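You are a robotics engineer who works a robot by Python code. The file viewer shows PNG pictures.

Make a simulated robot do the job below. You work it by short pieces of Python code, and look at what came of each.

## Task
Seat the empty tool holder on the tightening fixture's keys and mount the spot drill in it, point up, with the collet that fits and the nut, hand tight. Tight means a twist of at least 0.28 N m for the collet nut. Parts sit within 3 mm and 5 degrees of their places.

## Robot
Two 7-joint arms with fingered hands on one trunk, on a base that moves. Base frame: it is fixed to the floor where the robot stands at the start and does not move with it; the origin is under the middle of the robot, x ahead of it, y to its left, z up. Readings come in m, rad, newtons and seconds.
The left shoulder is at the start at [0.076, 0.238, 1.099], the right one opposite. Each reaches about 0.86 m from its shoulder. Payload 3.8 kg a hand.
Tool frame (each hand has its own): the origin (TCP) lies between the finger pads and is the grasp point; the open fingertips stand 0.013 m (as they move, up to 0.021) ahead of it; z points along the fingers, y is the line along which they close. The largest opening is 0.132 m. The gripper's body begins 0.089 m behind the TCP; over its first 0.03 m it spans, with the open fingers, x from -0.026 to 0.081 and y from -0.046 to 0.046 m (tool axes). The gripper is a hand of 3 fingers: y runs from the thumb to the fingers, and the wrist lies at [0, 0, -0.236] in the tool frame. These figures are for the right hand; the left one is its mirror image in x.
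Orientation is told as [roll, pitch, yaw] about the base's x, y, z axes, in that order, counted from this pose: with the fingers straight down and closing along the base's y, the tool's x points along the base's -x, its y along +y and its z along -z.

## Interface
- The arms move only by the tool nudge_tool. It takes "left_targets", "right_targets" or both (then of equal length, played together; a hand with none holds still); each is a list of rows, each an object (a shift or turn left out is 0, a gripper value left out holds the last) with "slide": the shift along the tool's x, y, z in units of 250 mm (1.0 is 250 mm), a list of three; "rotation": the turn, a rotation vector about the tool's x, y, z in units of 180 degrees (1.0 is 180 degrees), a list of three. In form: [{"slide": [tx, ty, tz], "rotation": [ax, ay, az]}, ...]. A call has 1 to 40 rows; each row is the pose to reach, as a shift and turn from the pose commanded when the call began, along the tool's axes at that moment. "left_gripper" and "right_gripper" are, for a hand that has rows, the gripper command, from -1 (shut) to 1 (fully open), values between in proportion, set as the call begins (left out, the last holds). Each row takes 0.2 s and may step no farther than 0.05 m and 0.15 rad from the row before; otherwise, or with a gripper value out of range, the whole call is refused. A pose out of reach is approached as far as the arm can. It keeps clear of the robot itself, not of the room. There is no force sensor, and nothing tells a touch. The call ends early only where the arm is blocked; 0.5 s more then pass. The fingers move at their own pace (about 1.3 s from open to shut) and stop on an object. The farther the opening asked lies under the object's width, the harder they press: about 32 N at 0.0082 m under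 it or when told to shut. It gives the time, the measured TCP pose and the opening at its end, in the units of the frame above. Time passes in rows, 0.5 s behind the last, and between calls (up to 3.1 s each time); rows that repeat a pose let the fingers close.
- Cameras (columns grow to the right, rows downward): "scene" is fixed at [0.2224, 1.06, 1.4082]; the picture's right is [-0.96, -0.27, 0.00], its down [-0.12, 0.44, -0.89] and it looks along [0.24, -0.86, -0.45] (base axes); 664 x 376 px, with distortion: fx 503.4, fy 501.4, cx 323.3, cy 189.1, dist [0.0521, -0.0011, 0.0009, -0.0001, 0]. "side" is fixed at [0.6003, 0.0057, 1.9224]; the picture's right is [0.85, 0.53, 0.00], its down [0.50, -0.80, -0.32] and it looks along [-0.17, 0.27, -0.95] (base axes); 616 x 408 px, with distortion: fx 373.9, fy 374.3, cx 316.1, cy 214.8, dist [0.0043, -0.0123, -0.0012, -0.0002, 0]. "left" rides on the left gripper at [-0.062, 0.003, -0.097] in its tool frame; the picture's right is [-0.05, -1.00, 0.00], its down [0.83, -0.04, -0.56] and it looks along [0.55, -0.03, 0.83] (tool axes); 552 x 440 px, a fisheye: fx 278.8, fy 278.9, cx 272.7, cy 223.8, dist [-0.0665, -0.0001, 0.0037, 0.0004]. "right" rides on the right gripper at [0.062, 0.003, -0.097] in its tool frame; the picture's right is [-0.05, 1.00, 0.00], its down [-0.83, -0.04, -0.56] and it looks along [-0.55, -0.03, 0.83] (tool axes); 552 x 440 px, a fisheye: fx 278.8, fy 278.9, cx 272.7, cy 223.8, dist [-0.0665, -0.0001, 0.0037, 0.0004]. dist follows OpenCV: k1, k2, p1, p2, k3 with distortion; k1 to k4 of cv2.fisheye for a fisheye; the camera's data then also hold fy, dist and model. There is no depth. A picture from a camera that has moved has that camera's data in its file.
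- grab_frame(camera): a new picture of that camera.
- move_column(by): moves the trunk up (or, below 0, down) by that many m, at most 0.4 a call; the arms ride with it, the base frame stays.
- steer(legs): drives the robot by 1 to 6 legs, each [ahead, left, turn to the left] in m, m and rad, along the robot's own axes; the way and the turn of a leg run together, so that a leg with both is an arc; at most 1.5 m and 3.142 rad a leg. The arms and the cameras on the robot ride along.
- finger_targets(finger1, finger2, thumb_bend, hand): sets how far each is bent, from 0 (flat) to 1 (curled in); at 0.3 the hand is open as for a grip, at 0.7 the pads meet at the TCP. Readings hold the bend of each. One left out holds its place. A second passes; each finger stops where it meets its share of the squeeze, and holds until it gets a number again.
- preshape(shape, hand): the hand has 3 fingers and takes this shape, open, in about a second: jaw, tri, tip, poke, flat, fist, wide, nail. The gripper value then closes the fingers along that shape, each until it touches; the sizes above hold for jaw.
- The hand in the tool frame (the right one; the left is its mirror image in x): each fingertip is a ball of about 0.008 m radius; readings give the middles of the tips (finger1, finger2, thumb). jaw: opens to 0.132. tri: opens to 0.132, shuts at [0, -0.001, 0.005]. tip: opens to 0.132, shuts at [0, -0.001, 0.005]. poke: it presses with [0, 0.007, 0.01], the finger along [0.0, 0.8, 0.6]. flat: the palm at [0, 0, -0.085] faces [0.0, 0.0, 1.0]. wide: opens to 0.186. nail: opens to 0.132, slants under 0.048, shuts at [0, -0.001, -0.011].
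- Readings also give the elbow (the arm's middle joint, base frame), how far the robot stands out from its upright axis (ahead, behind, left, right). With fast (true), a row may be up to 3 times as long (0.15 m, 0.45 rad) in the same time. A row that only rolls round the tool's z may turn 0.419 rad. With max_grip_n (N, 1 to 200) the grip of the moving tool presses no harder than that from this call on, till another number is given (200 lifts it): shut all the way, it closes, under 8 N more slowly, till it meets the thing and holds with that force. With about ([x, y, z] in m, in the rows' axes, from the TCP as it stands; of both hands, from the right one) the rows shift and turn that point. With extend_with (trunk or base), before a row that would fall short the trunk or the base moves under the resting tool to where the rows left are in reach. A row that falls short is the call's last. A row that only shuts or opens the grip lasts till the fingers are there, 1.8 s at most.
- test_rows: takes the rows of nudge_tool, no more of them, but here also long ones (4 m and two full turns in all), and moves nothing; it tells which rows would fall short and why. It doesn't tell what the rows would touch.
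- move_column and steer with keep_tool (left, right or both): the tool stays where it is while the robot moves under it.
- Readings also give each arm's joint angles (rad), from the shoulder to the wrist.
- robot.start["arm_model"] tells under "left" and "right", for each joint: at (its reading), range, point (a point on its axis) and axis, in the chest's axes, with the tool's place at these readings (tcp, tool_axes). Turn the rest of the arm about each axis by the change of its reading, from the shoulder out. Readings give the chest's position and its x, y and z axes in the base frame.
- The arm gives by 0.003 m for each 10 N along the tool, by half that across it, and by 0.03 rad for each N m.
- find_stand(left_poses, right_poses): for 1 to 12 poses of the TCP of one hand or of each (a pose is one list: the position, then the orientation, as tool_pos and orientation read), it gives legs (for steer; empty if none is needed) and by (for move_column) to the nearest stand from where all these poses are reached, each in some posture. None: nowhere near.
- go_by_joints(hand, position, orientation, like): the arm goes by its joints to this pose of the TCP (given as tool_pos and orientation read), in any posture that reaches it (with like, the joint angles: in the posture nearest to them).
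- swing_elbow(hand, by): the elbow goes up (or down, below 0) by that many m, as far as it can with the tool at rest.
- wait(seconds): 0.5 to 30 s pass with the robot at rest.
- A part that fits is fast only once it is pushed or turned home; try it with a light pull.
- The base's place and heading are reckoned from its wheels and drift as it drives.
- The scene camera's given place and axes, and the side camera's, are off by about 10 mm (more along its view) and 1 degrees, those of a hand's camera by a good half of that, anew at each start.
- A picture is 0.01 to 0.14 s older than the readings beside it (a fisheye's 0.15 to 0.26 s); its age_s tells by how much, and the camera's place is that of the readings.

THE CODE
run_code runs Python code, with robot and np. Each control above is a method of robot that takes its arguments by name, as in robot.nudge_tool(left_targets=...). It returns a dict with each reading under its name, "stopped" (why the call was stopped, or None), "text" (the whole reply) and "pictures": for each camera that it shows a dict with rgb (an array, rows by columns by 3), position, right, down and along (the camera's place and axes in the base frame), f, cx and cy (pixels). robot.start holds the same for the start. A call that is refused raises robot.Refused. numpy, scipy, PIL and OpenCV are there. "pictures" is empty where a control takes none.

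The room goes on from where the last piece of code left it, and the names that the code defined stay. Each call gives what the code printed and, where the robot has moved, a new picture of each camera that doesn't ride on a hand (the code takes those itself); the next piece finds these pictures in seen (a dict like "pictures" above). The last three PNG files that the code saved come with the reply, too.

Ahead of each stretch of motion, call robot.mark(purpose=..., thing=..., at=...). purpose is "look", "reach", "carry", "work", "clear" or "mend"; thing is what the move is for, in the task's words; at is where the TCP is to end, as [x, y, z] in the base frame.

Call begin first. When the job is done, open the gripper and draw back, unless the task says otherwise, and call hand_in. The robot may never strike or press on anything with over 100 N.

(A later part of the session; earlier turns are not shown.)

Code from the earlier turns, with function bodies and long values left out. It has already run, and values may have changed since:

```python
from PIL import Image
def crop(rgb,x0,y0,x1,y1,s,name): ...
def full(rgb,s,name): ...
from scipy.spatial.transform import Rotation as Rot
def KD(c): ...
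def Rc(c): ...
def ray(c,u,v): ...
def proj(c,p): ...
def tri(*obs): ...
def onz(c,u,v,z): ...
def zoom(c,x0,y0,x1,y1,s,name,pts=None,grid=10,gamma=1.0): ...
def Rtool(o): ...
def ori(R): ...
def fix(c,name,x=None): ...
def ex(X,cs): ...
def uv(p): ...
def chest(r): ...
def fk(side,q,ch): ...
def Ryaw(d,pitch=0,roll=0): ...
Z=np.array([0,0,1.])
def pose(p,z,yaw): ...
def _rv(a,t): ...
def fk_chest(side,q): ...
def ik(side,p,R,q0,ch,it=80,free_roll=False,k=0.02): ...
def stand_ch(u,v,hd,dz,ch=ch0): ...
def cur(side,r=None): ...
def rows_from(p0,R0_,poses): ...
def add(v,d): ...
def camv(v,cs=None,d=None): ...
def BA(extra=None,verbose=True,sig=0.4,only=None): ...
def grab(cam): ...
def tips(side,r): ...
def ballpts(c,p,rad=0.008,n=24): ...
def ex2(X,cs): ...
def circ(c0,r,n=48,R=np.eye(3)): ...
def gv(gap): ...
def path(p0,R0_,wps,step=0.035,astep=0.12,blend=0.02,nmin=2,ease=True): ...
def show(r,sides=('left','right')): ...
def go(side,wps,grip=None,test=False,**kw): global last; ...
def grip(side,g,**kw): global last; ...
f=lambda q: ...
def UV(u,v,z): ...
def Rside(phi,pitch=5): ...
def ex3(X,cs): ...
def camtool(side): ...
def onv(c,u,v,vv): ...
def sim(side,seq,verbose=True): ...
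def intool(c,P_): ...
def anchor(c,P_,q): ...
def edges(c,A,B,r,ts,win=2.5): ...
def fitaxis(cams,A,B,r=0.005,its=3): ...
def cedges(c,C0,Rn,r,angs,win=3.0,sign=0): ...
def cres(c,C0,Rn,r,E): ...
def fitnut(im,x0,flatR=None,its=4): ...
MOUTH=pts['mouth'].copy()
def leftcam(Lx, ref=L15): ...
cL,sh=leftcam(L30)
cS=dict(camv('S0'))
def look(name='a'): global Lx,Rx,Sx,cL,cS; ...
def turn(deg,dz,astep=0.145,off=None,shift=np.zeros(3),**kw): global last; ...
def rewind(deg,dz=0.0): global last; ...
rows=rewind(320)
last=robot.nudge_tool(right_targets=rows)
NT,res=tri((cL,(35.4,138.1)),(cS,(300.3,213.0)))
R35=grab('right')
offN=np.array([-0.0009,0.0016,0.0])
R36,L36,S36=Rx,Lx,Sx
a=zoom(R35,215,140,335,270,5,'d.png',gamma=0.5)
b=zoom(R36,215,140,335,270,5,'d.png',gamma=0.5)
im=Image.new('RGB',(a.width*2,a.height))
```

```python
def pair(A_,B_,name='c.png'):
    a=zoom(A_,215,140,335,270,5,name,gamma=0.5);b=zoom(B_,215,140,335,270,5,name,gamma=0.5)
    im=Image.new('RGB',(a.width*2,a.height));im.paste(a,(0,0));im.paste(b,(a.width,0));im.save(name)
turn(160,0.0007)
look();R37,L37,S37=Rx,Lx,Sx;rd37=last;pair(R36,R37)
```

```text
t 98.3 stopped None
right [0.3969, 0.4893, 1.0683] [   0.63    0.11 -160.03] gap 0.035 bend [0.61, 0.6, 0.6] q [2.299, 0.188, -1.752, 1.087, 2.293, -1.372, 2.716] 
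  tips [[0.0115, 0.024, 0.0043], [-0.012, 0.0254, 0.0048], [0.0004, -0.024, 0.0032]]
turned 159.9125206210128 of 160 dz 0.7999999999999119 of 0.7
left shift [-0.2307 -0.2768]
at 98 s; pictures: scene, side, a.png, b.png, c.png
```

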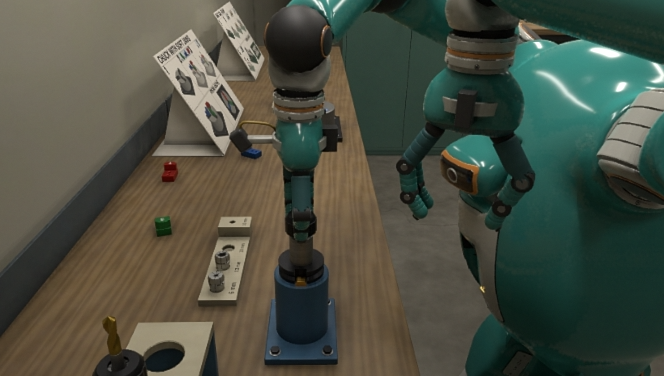

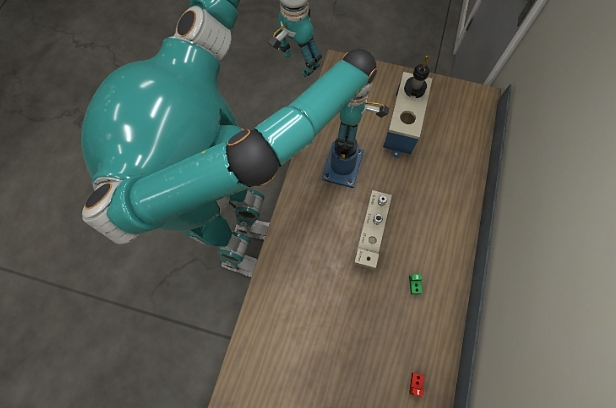

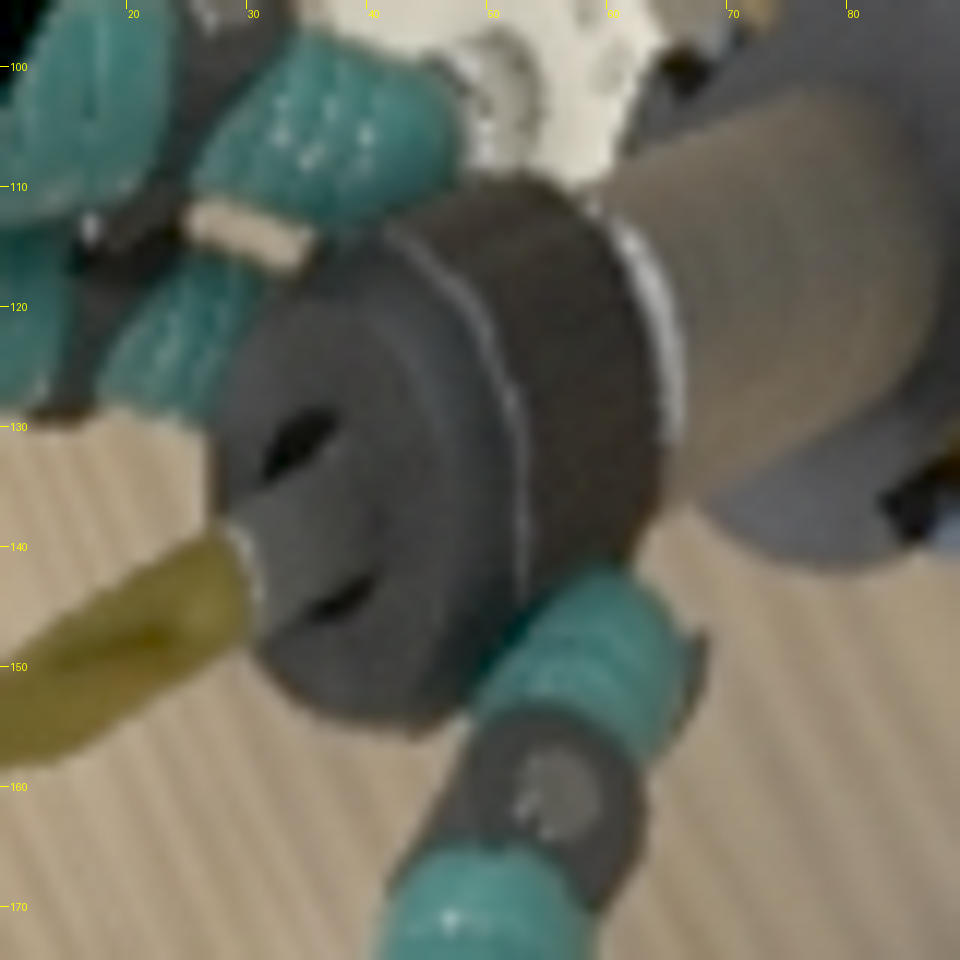

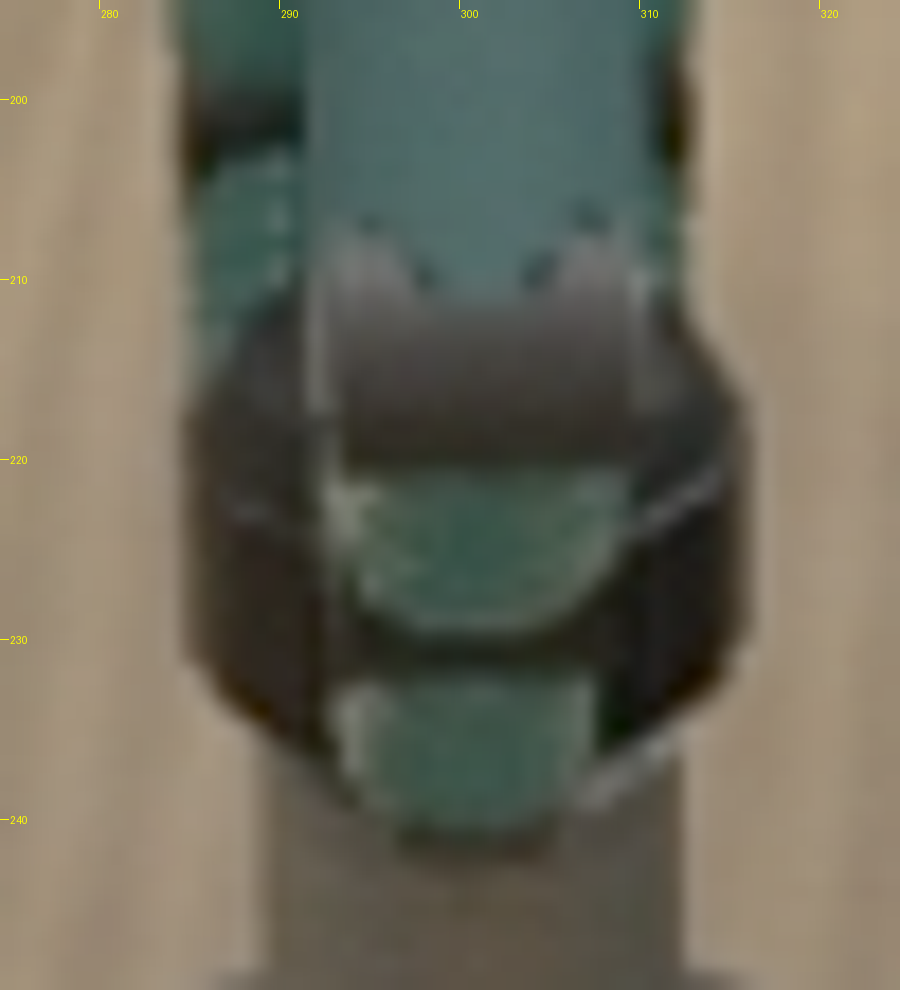

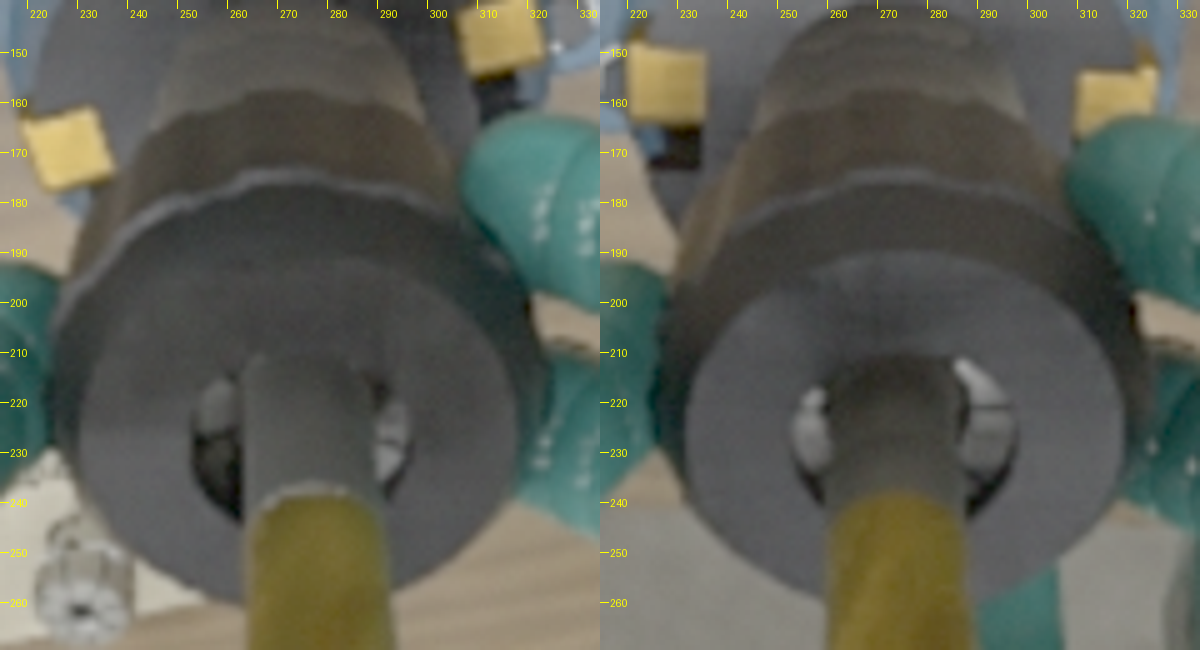

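```python
r=grip('right',gv(0.058))
rows=rewind(320)
p,R=cur('right');c0=p+R@offN;Rend=Ryaw(np.degrees(last['right_orientation'][2])+320,0,0)
Rend=Rot.from_rotvec(0.7*Rot.from_matrix(Rend@(R@_rv(Z,-np.radians(320))).T).as_rotvec()).as_matrix()@R@_rv(Z,-np.radians(320))
rows[-1]=rows_from(p,R,[(c0-Rend@offN+0.0008*Z,Rend)])[0]
last=robot.nudge_tool(right_targets=rows);show(last,('right',))
look();R38,L38,S38=Rx,Lx,Sx;rd38=last
```

```text
t 99.5 stopped None
right [0.3966, 0.4894, 1.0683] [   0.69    0.06 -159.8 ] gap 0.0572 bend [0.53, 0.53, 0.53] q [2.299, 0.19, -1.751, 1.089, 2.293, -1.372, 2.716] 
  tips [[0.0126, 0.0375, 0.0046], [-0.0125, 0.037, 0.0049], [0.0001, -0.0377, 0.004]]
t 102.8 stopped None
right [0.3978, 0.4888, 1.0684] [ -0.23   0.11 160.37] gap 0.0573 bend [0.53, 0.53, 0.53] q [1.993, 0.178, -1.222, 1.108, 1.749, -1.676, -2.717] 
  tips [[0.0126, 0.0375, 0.0046], [-0.0125, 0.037, 0.0049], [0.0001, -0.0377, 0.004]]
left shift [-0.2388 -0.3453]
at 103 s; pictures: scene, side, a.png, b.png, c.png
```

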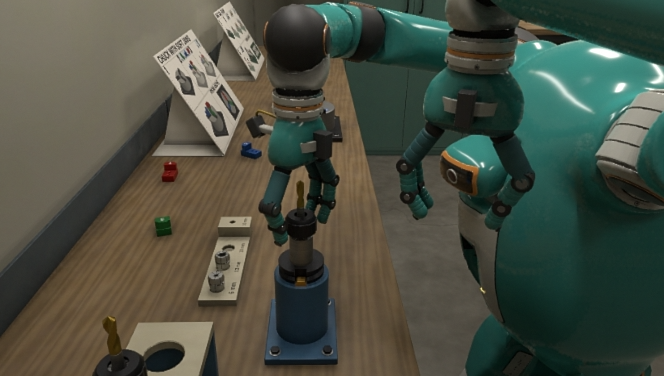

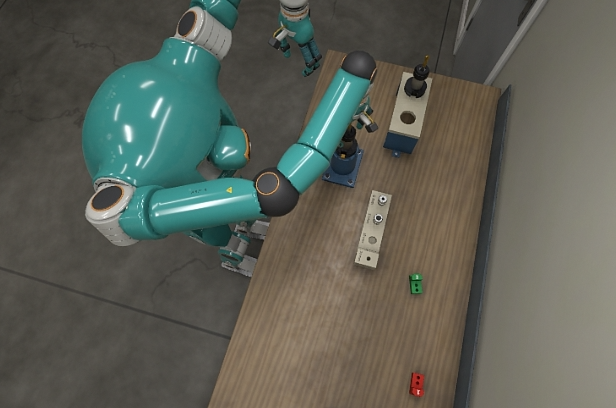

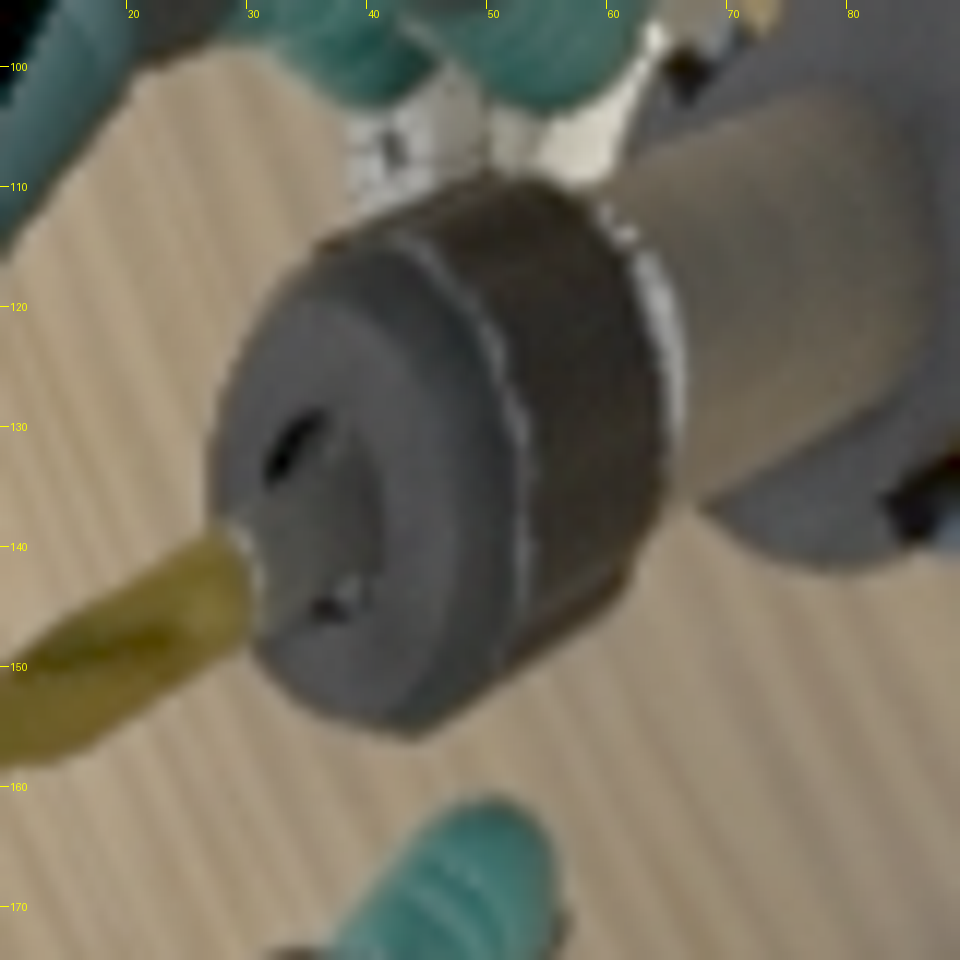

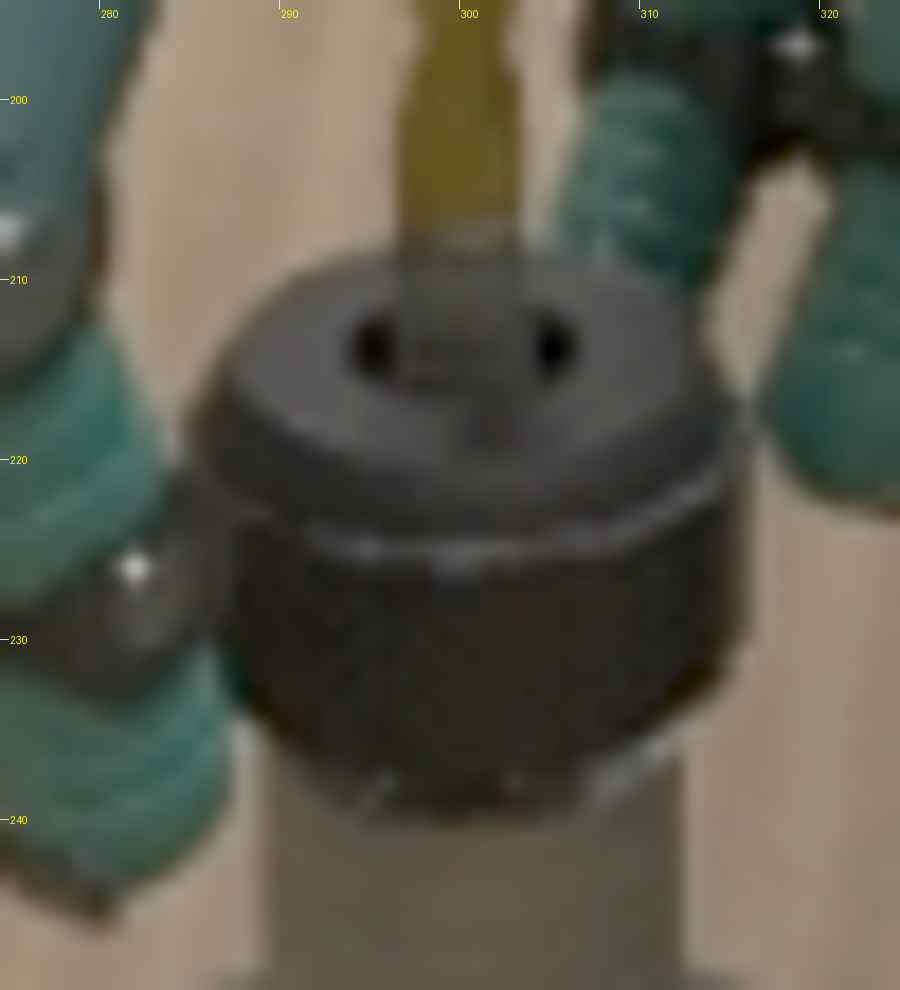

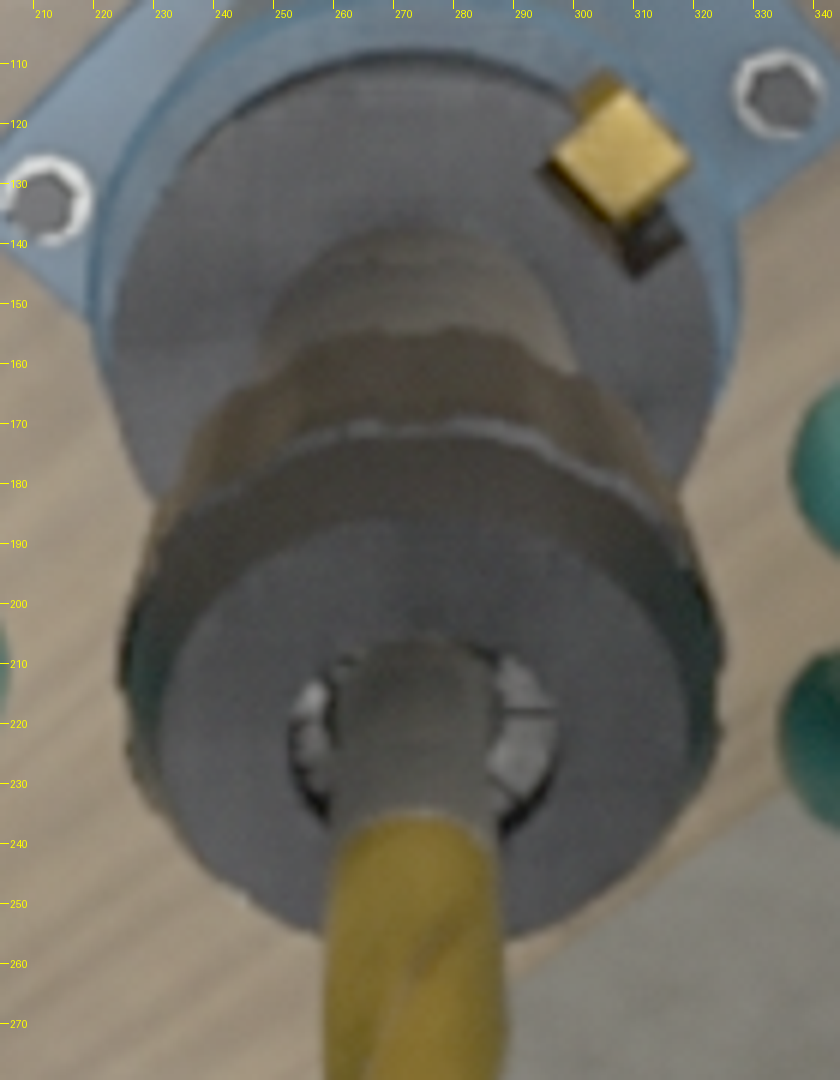

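```python
NT,res=tri((cL,(36.6,137.4)),(cS,(300.3,213.9)));print('nut top vs mouth',uv(NT-MOUTH)*1000,res)
r=grip('right',-1,max_grip_n=25)
R39=grab('right');rd39=last;p,R=cur('right')
turn(120,0.0008,shift=R@np.array([0.0007,0,0]))
look();R40,L40,S40=Rx,Lx,Sx;rd40=last;pair(R39,R40)
```

```text
nut top vs mouth [ 0.0845 -0.1472 17.6666] [array([ 0.1, -0. ]), array([-0.1, -0.1])]
t 104.3 stopped None
right [0.3978, 0.4892, 1.0679] [ -0.17   0.17 160.26] gap 0.0334 bend [0.6, 0.59, 0.6] q [1.993, 0.178, -1.223, 1.107, 1.749, -1.676, -2.714] 
  tips [[0.0116, 0.0254, 0.0051], [-0.0112, 0.0266, 0.0058], [-0.0006, -0.0239, 0.0043]]
t 107.7 stopped None
right [0.3961, 0.4851, 1.0677] [-0.23  0.34 39.94] gap 0.0335 bend [0.6, 0.6, 0.6] q [2.072, 0.208, -1.358, 1.121, 1.89, -1.595, -0.634] 
  tips [[0.0116, 0.0254, 0.0051], [-0.0119, 0.0247, 0.0055], [-0.0006, -0.0239, 0.0043]]
turned 120.32113697747289 of 120 dz 0.19999999999997797 of 0.8
left shift [-0.1969 -0.1324]
at 108 s; pictures: scene, side, a.png, b.png, c.png
```

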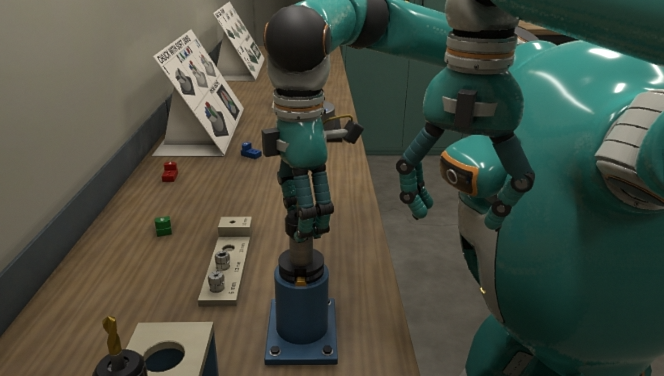

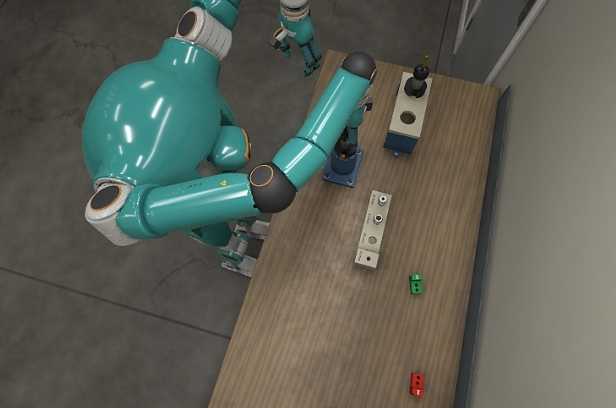

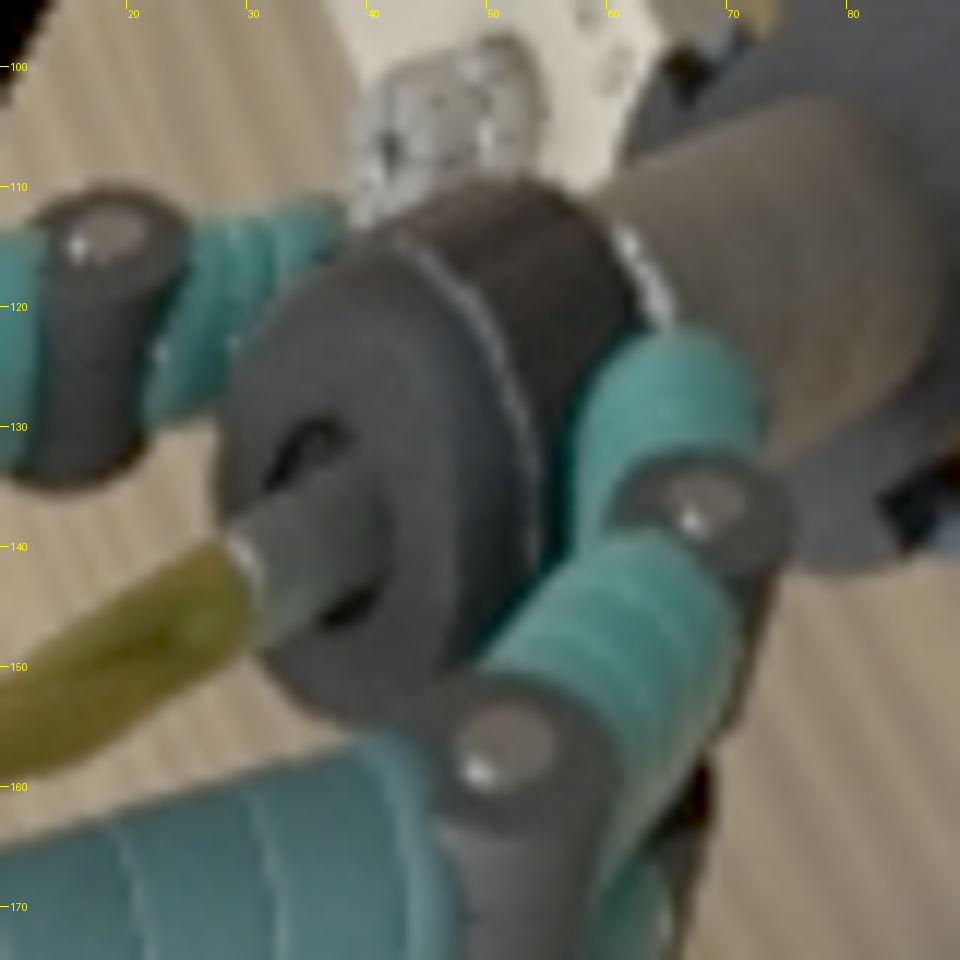

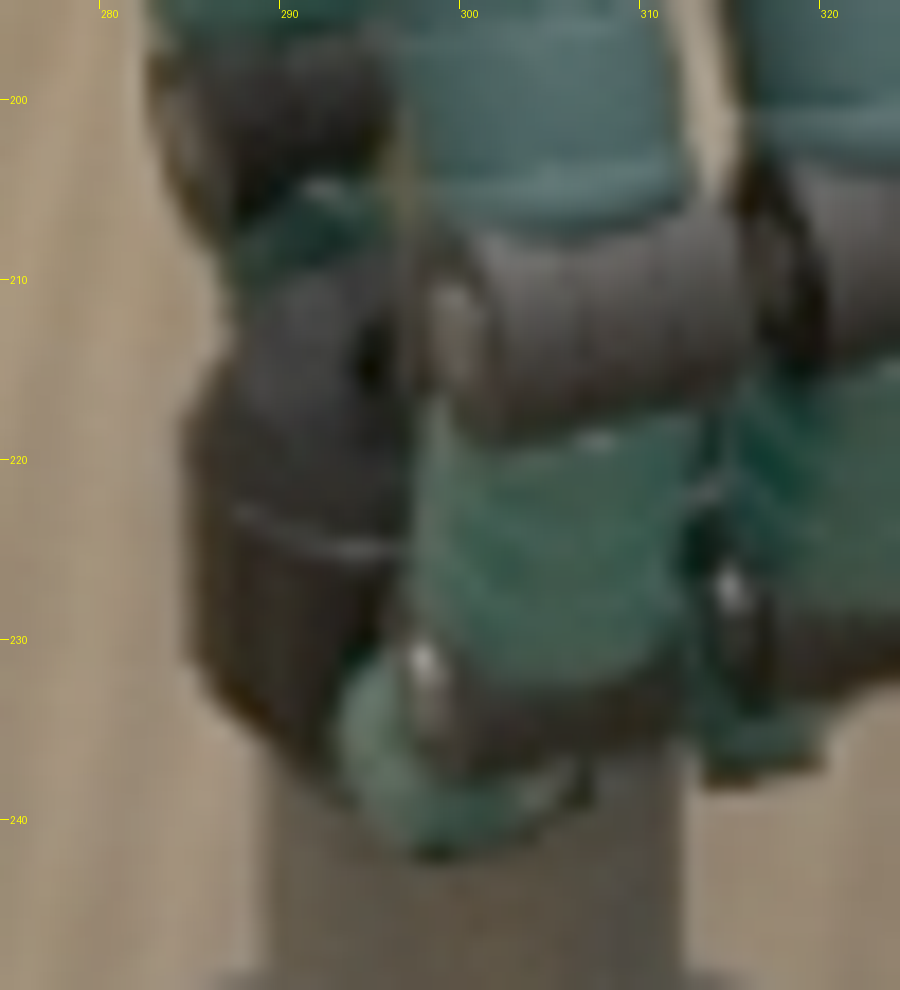

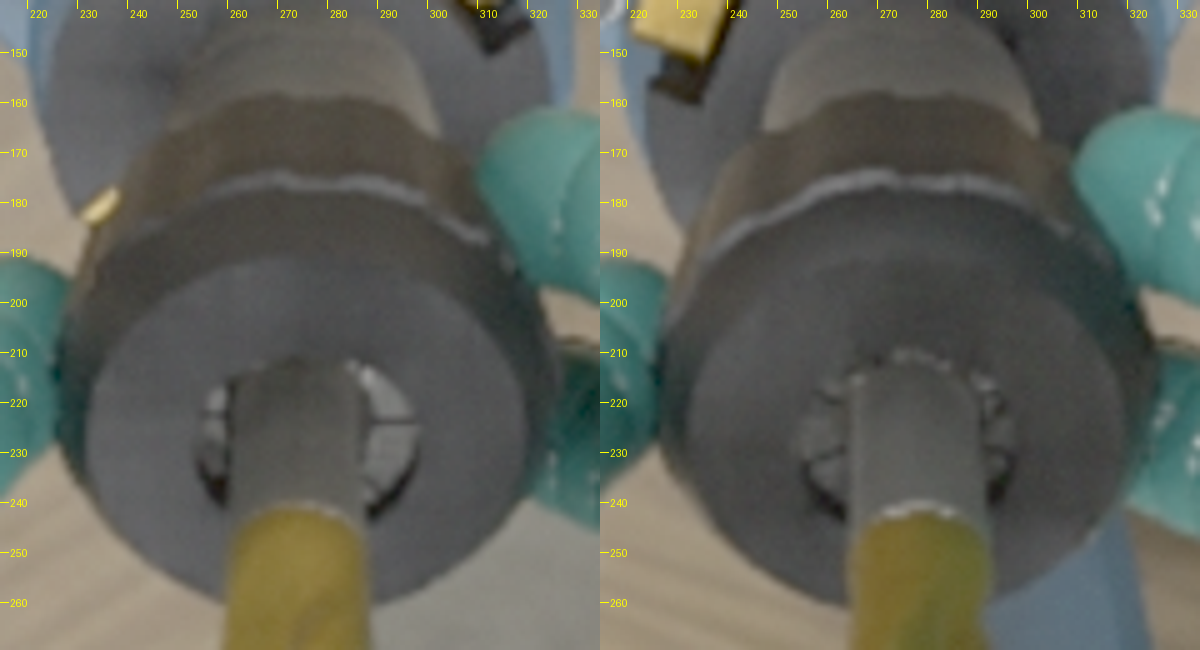

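```python
turn(100,0.0004)
look();R41,L41,S41=Rx,Lx,Sx;rd41=last;pair(R40,R41)
```

```text
t 110.6 stopped None
right [0.3938, 0.486, 1.0673] [ -0.17   0.17 -59.99] gap 0.0335 bend [0.6, 0.6, 0.6] q [2.169, 0.225, -1.513, 1.133, 2.051, -1.484, 1.082] 
  tips [[0.0116, 0.0254, 0.0051], [-0.0119, 0.0247, 0.0055], [-0.0006, -0.0239, 0.0043]]
turned 99.92383947081557 of 100 dz 0.400000000000178 of 0.4
left shift [-0.4225 -0.3047]
at 111 s; pictures: scene, side, a.png, b.png, c.png
```

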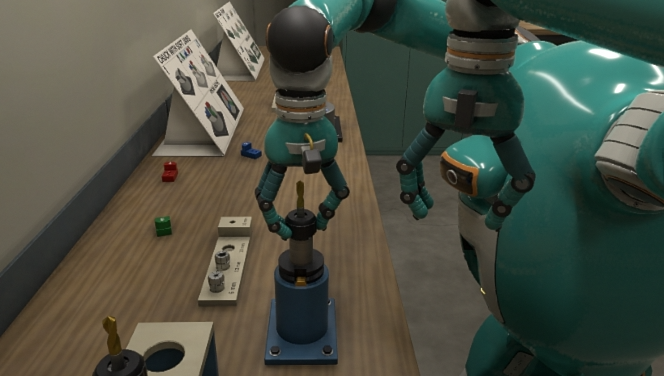

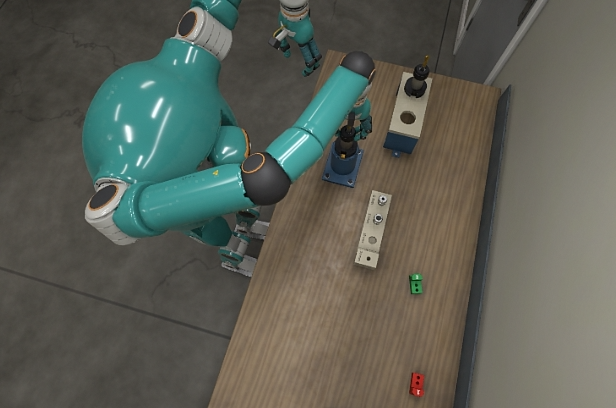

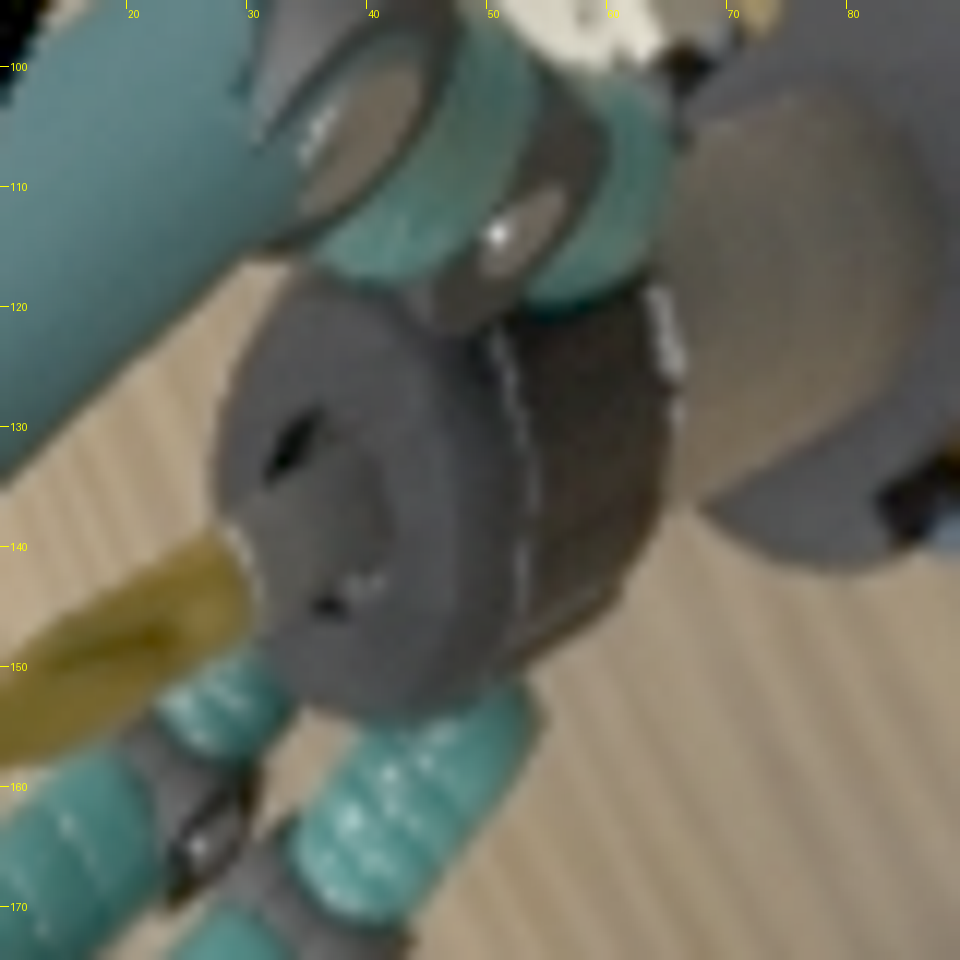

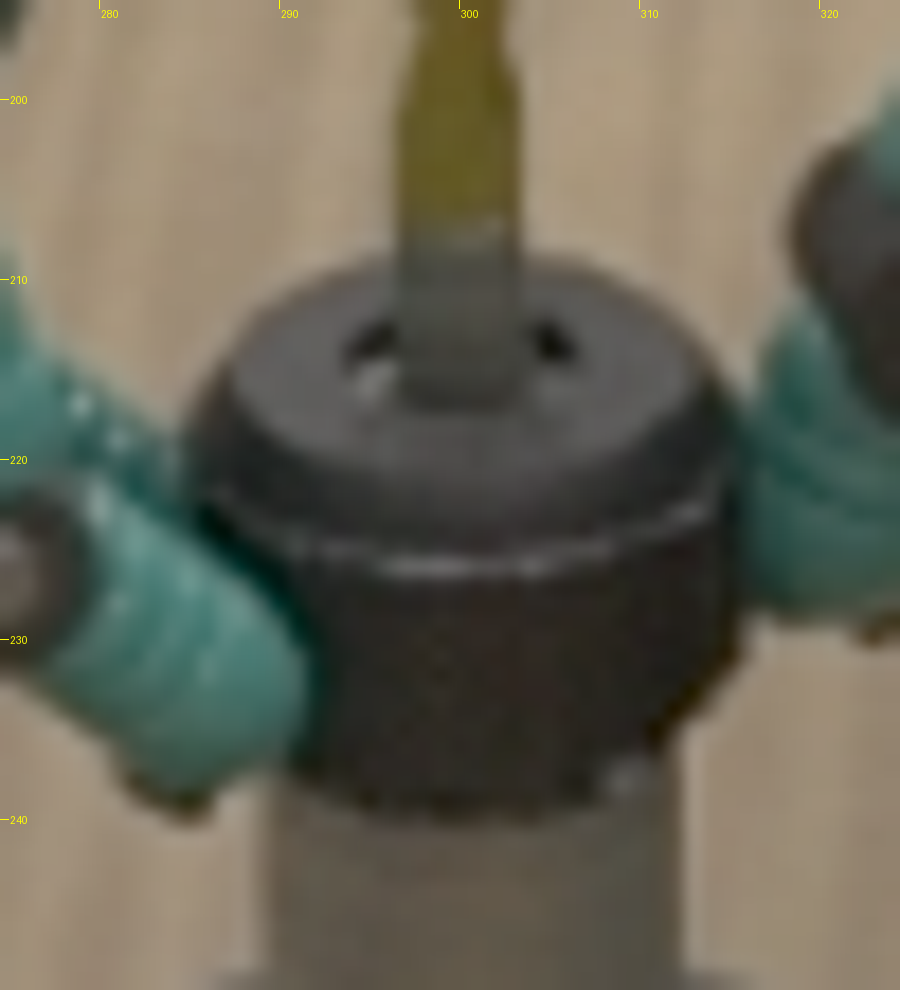

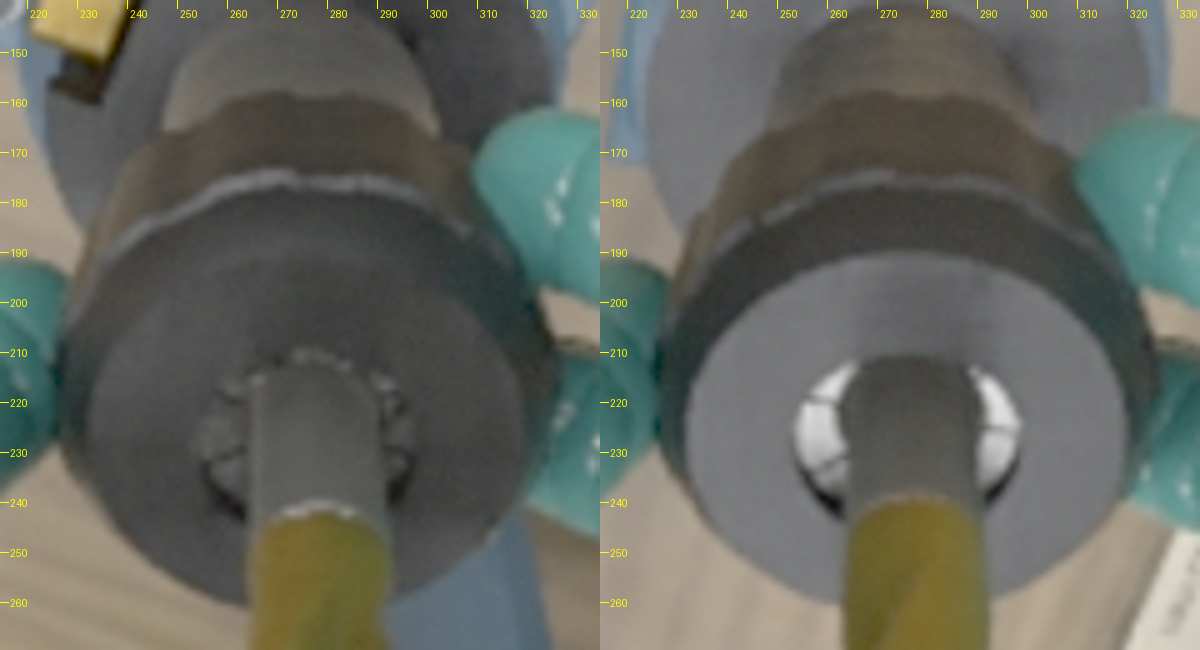

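```python
turn(100,0.0004)
look();R42,L42,S42=Rx,Lx,Sx;rd42=last;pair(R41,R42)
```

```text
t 114.0 stopped None
right [0.3963, 0.4886, 1.0666] [  -0.17    0.11 -159.97] gap 0.033 bend [0.6, 0.6, 0.6] q [2.311, 0.209, -1.761, 1.119, 2.306, -1.344, 2.717] 
  tips [[0.0115, 0.0243, 0.0053], [-0.0119, 0.0247, 0.0055], [0.0003, -0.0255, 0.0039]]
turned 99.98113525032865 of 100 dz 0.6999999999999229 of 0.4
left shift [-0.3501 -0.4481]
at 114 s; pictures: scene, side, a.png, b.png, c.png
```

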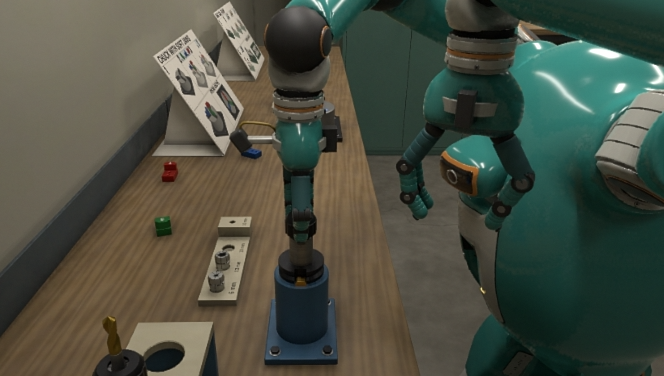

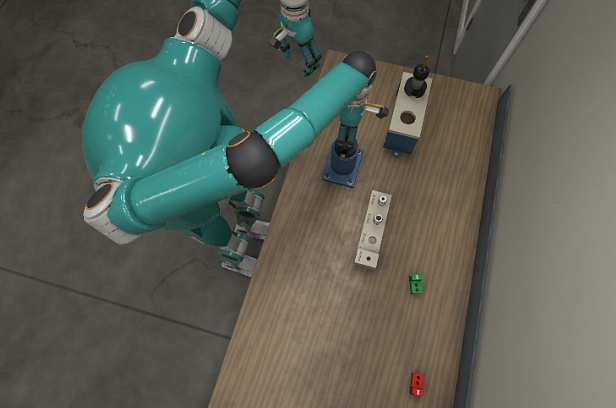

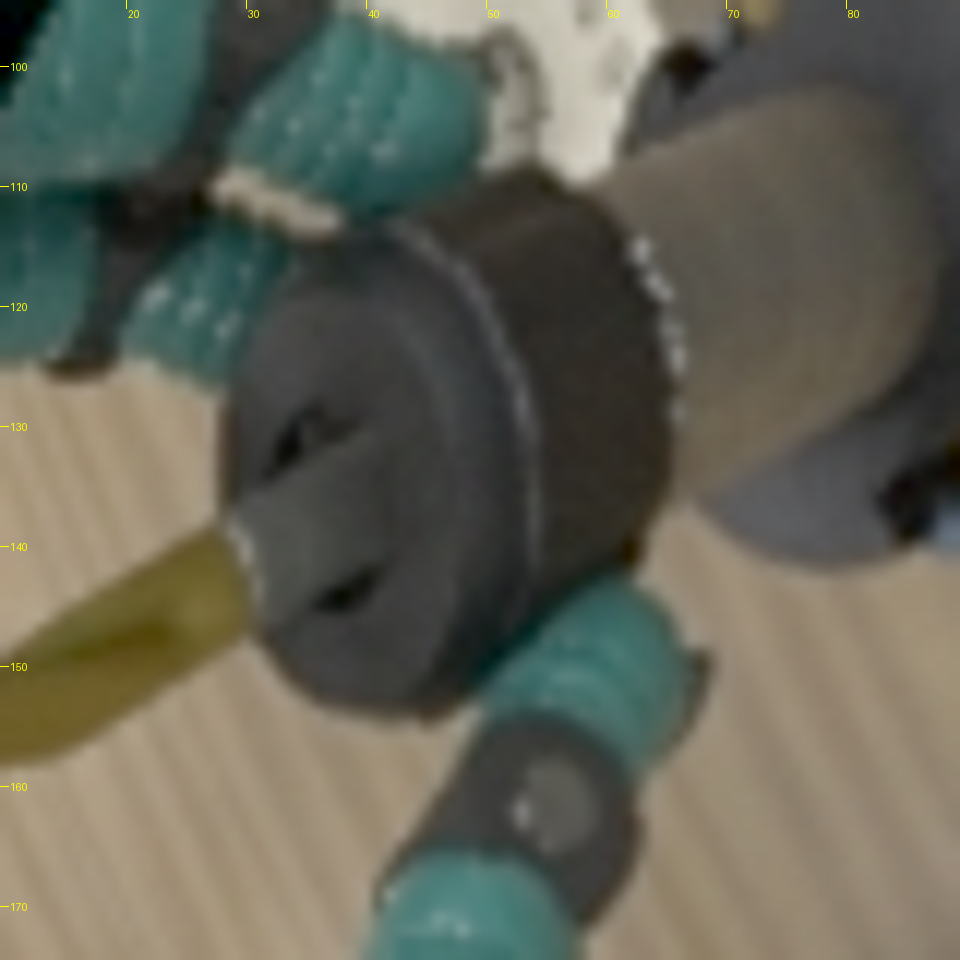

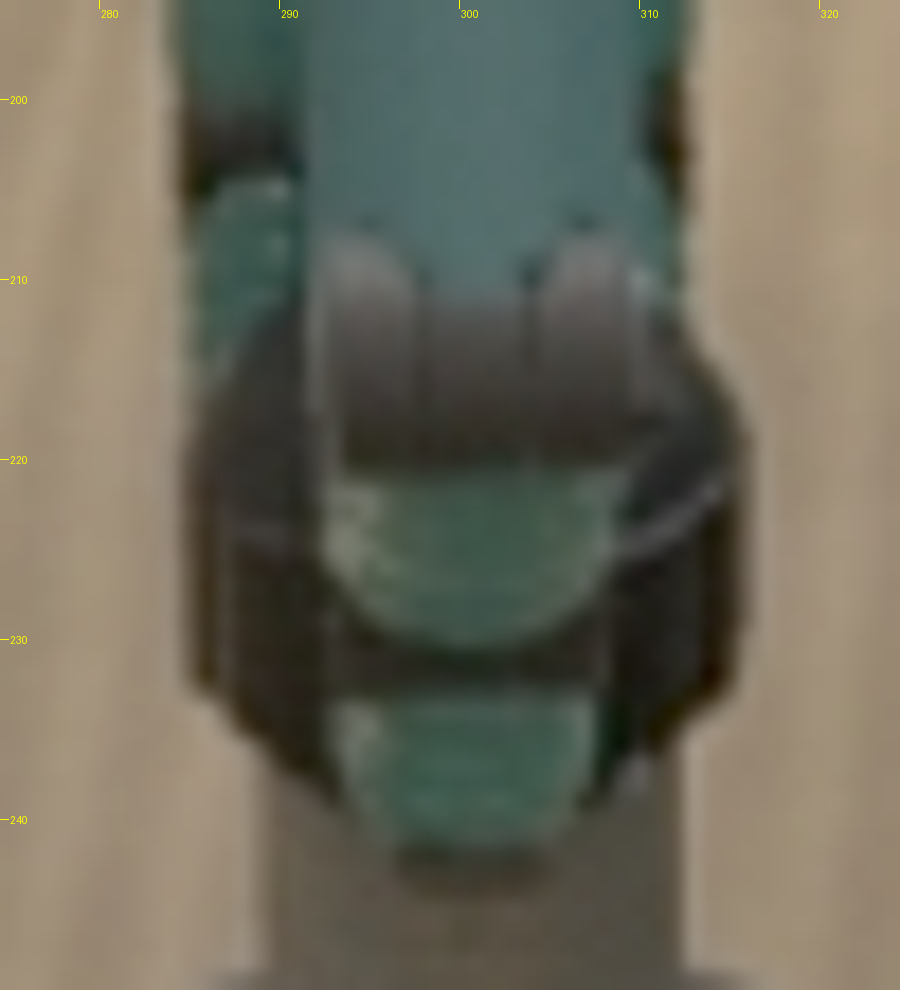

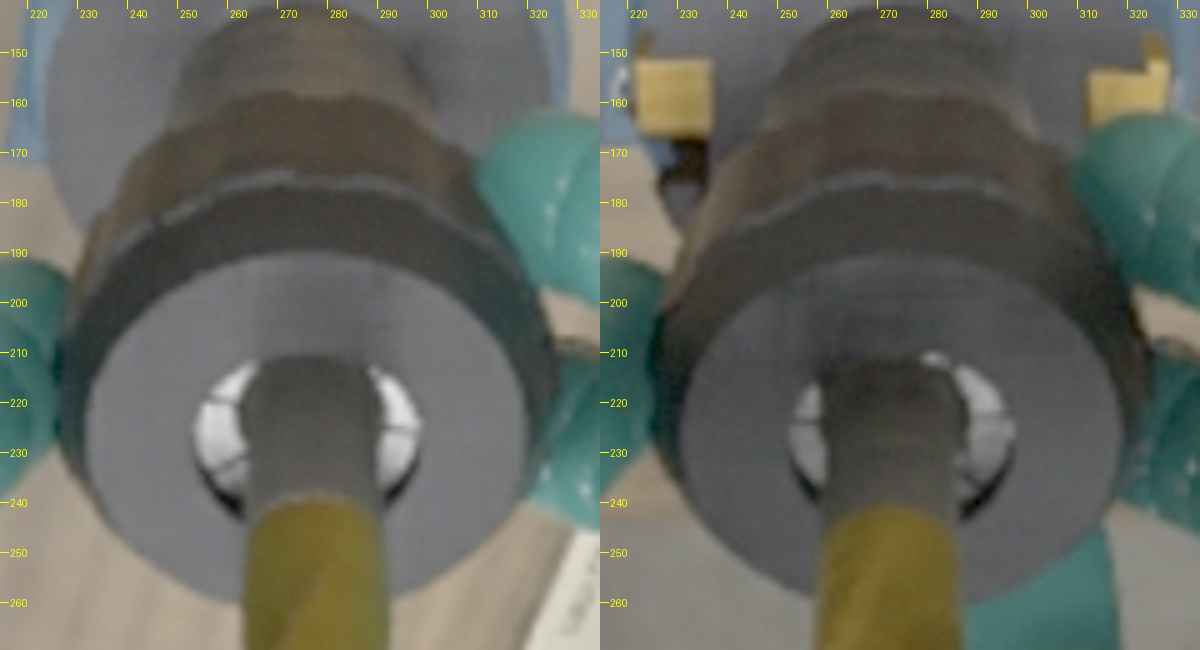

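```python
r=grip('right',gv(0.058))
rows=rewind(320,dz=-0.0005)
last=robot.nudge_tool(right_targets=rows);show(last,('right',))
look();R43,L43,S43=Rx,Lx,Sx;rd43=last
r=grip('right',-1,max_grip_n=25)
R44=grab('right');rd44=last
turn(110,0.0008)
look();R45,L45,S45=Rx,Lx,Sx;rd45=last;pair(R44,R45)
zoom(S43,275,195,325,250,18,'b.png',gamma=0.6)
```

```text
t 115.9 stopped None
right [0.3964, 0.4894, 1.0674] [  -0.06    0.11 -159.97] gap 0.0579 bend [0.53, 0.53, 0.52] q [2.313, 0.206, -1.759, 1.114, 2.306, -1.347, 2.717] 
  tips [[0.0123, 0.0372, 0.0048], [-0.0117, 0.036, 0.005], [-0.0002, -0.038, 0.0041]]
t 119.3 stopped None
right [0.3968, 0.4872, 1.0681] [ -0.4   -0.17 160.03] gap 0.0579 bend [0.52, 0.53, 0.52] q [1.99, 0.183, -1.227, 1.115, 1.754, -1.667, -2.712] 
  tips [[0.0123, 0.0372, 0.0048], [-0.0119, 0.0367, 0.0056], [-0.0002, -0.038, 0.0041]]
left shift [-0.4837 -0.2972]
t 121.4 stopped None
right [0.3973, 0.4876, 1.0677] [ -0.4   -0.11 159.8 ] gap 0.0339 bend [0.6, 0.59, 0.6] q [1.99, 0.182, -1.229, 1.11, 1.756, -1.667, -2.709] 
  tips [[0.012, 0.0239, 0.0054], [-0.0118, 0.0262, 0.0051], [0.0006, -0.0235, 0.0038]]
t 124.6 stopped None
right [0.3967, 0.4852, 1.0677] [-0.23 -0.17 49.85] gap 0.0339 bend [0.6, 0.59, 0.6] q [2.059, 0.213, -1.347, 1.134, 1.873, -1.59, -0.796] 
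  tips [[0.012, 0.0239, 0.0054], [-0.0118, 0.0262, 0.0051], [0.0006, -0.0235, 0.0038]]
turned 109.95060088560498 of 110 dz 0.0 of 0.8
left shift [-0.4617 -0.2239]
at 125 s; pictures: scene, side, a.png, c.png, b.png
```

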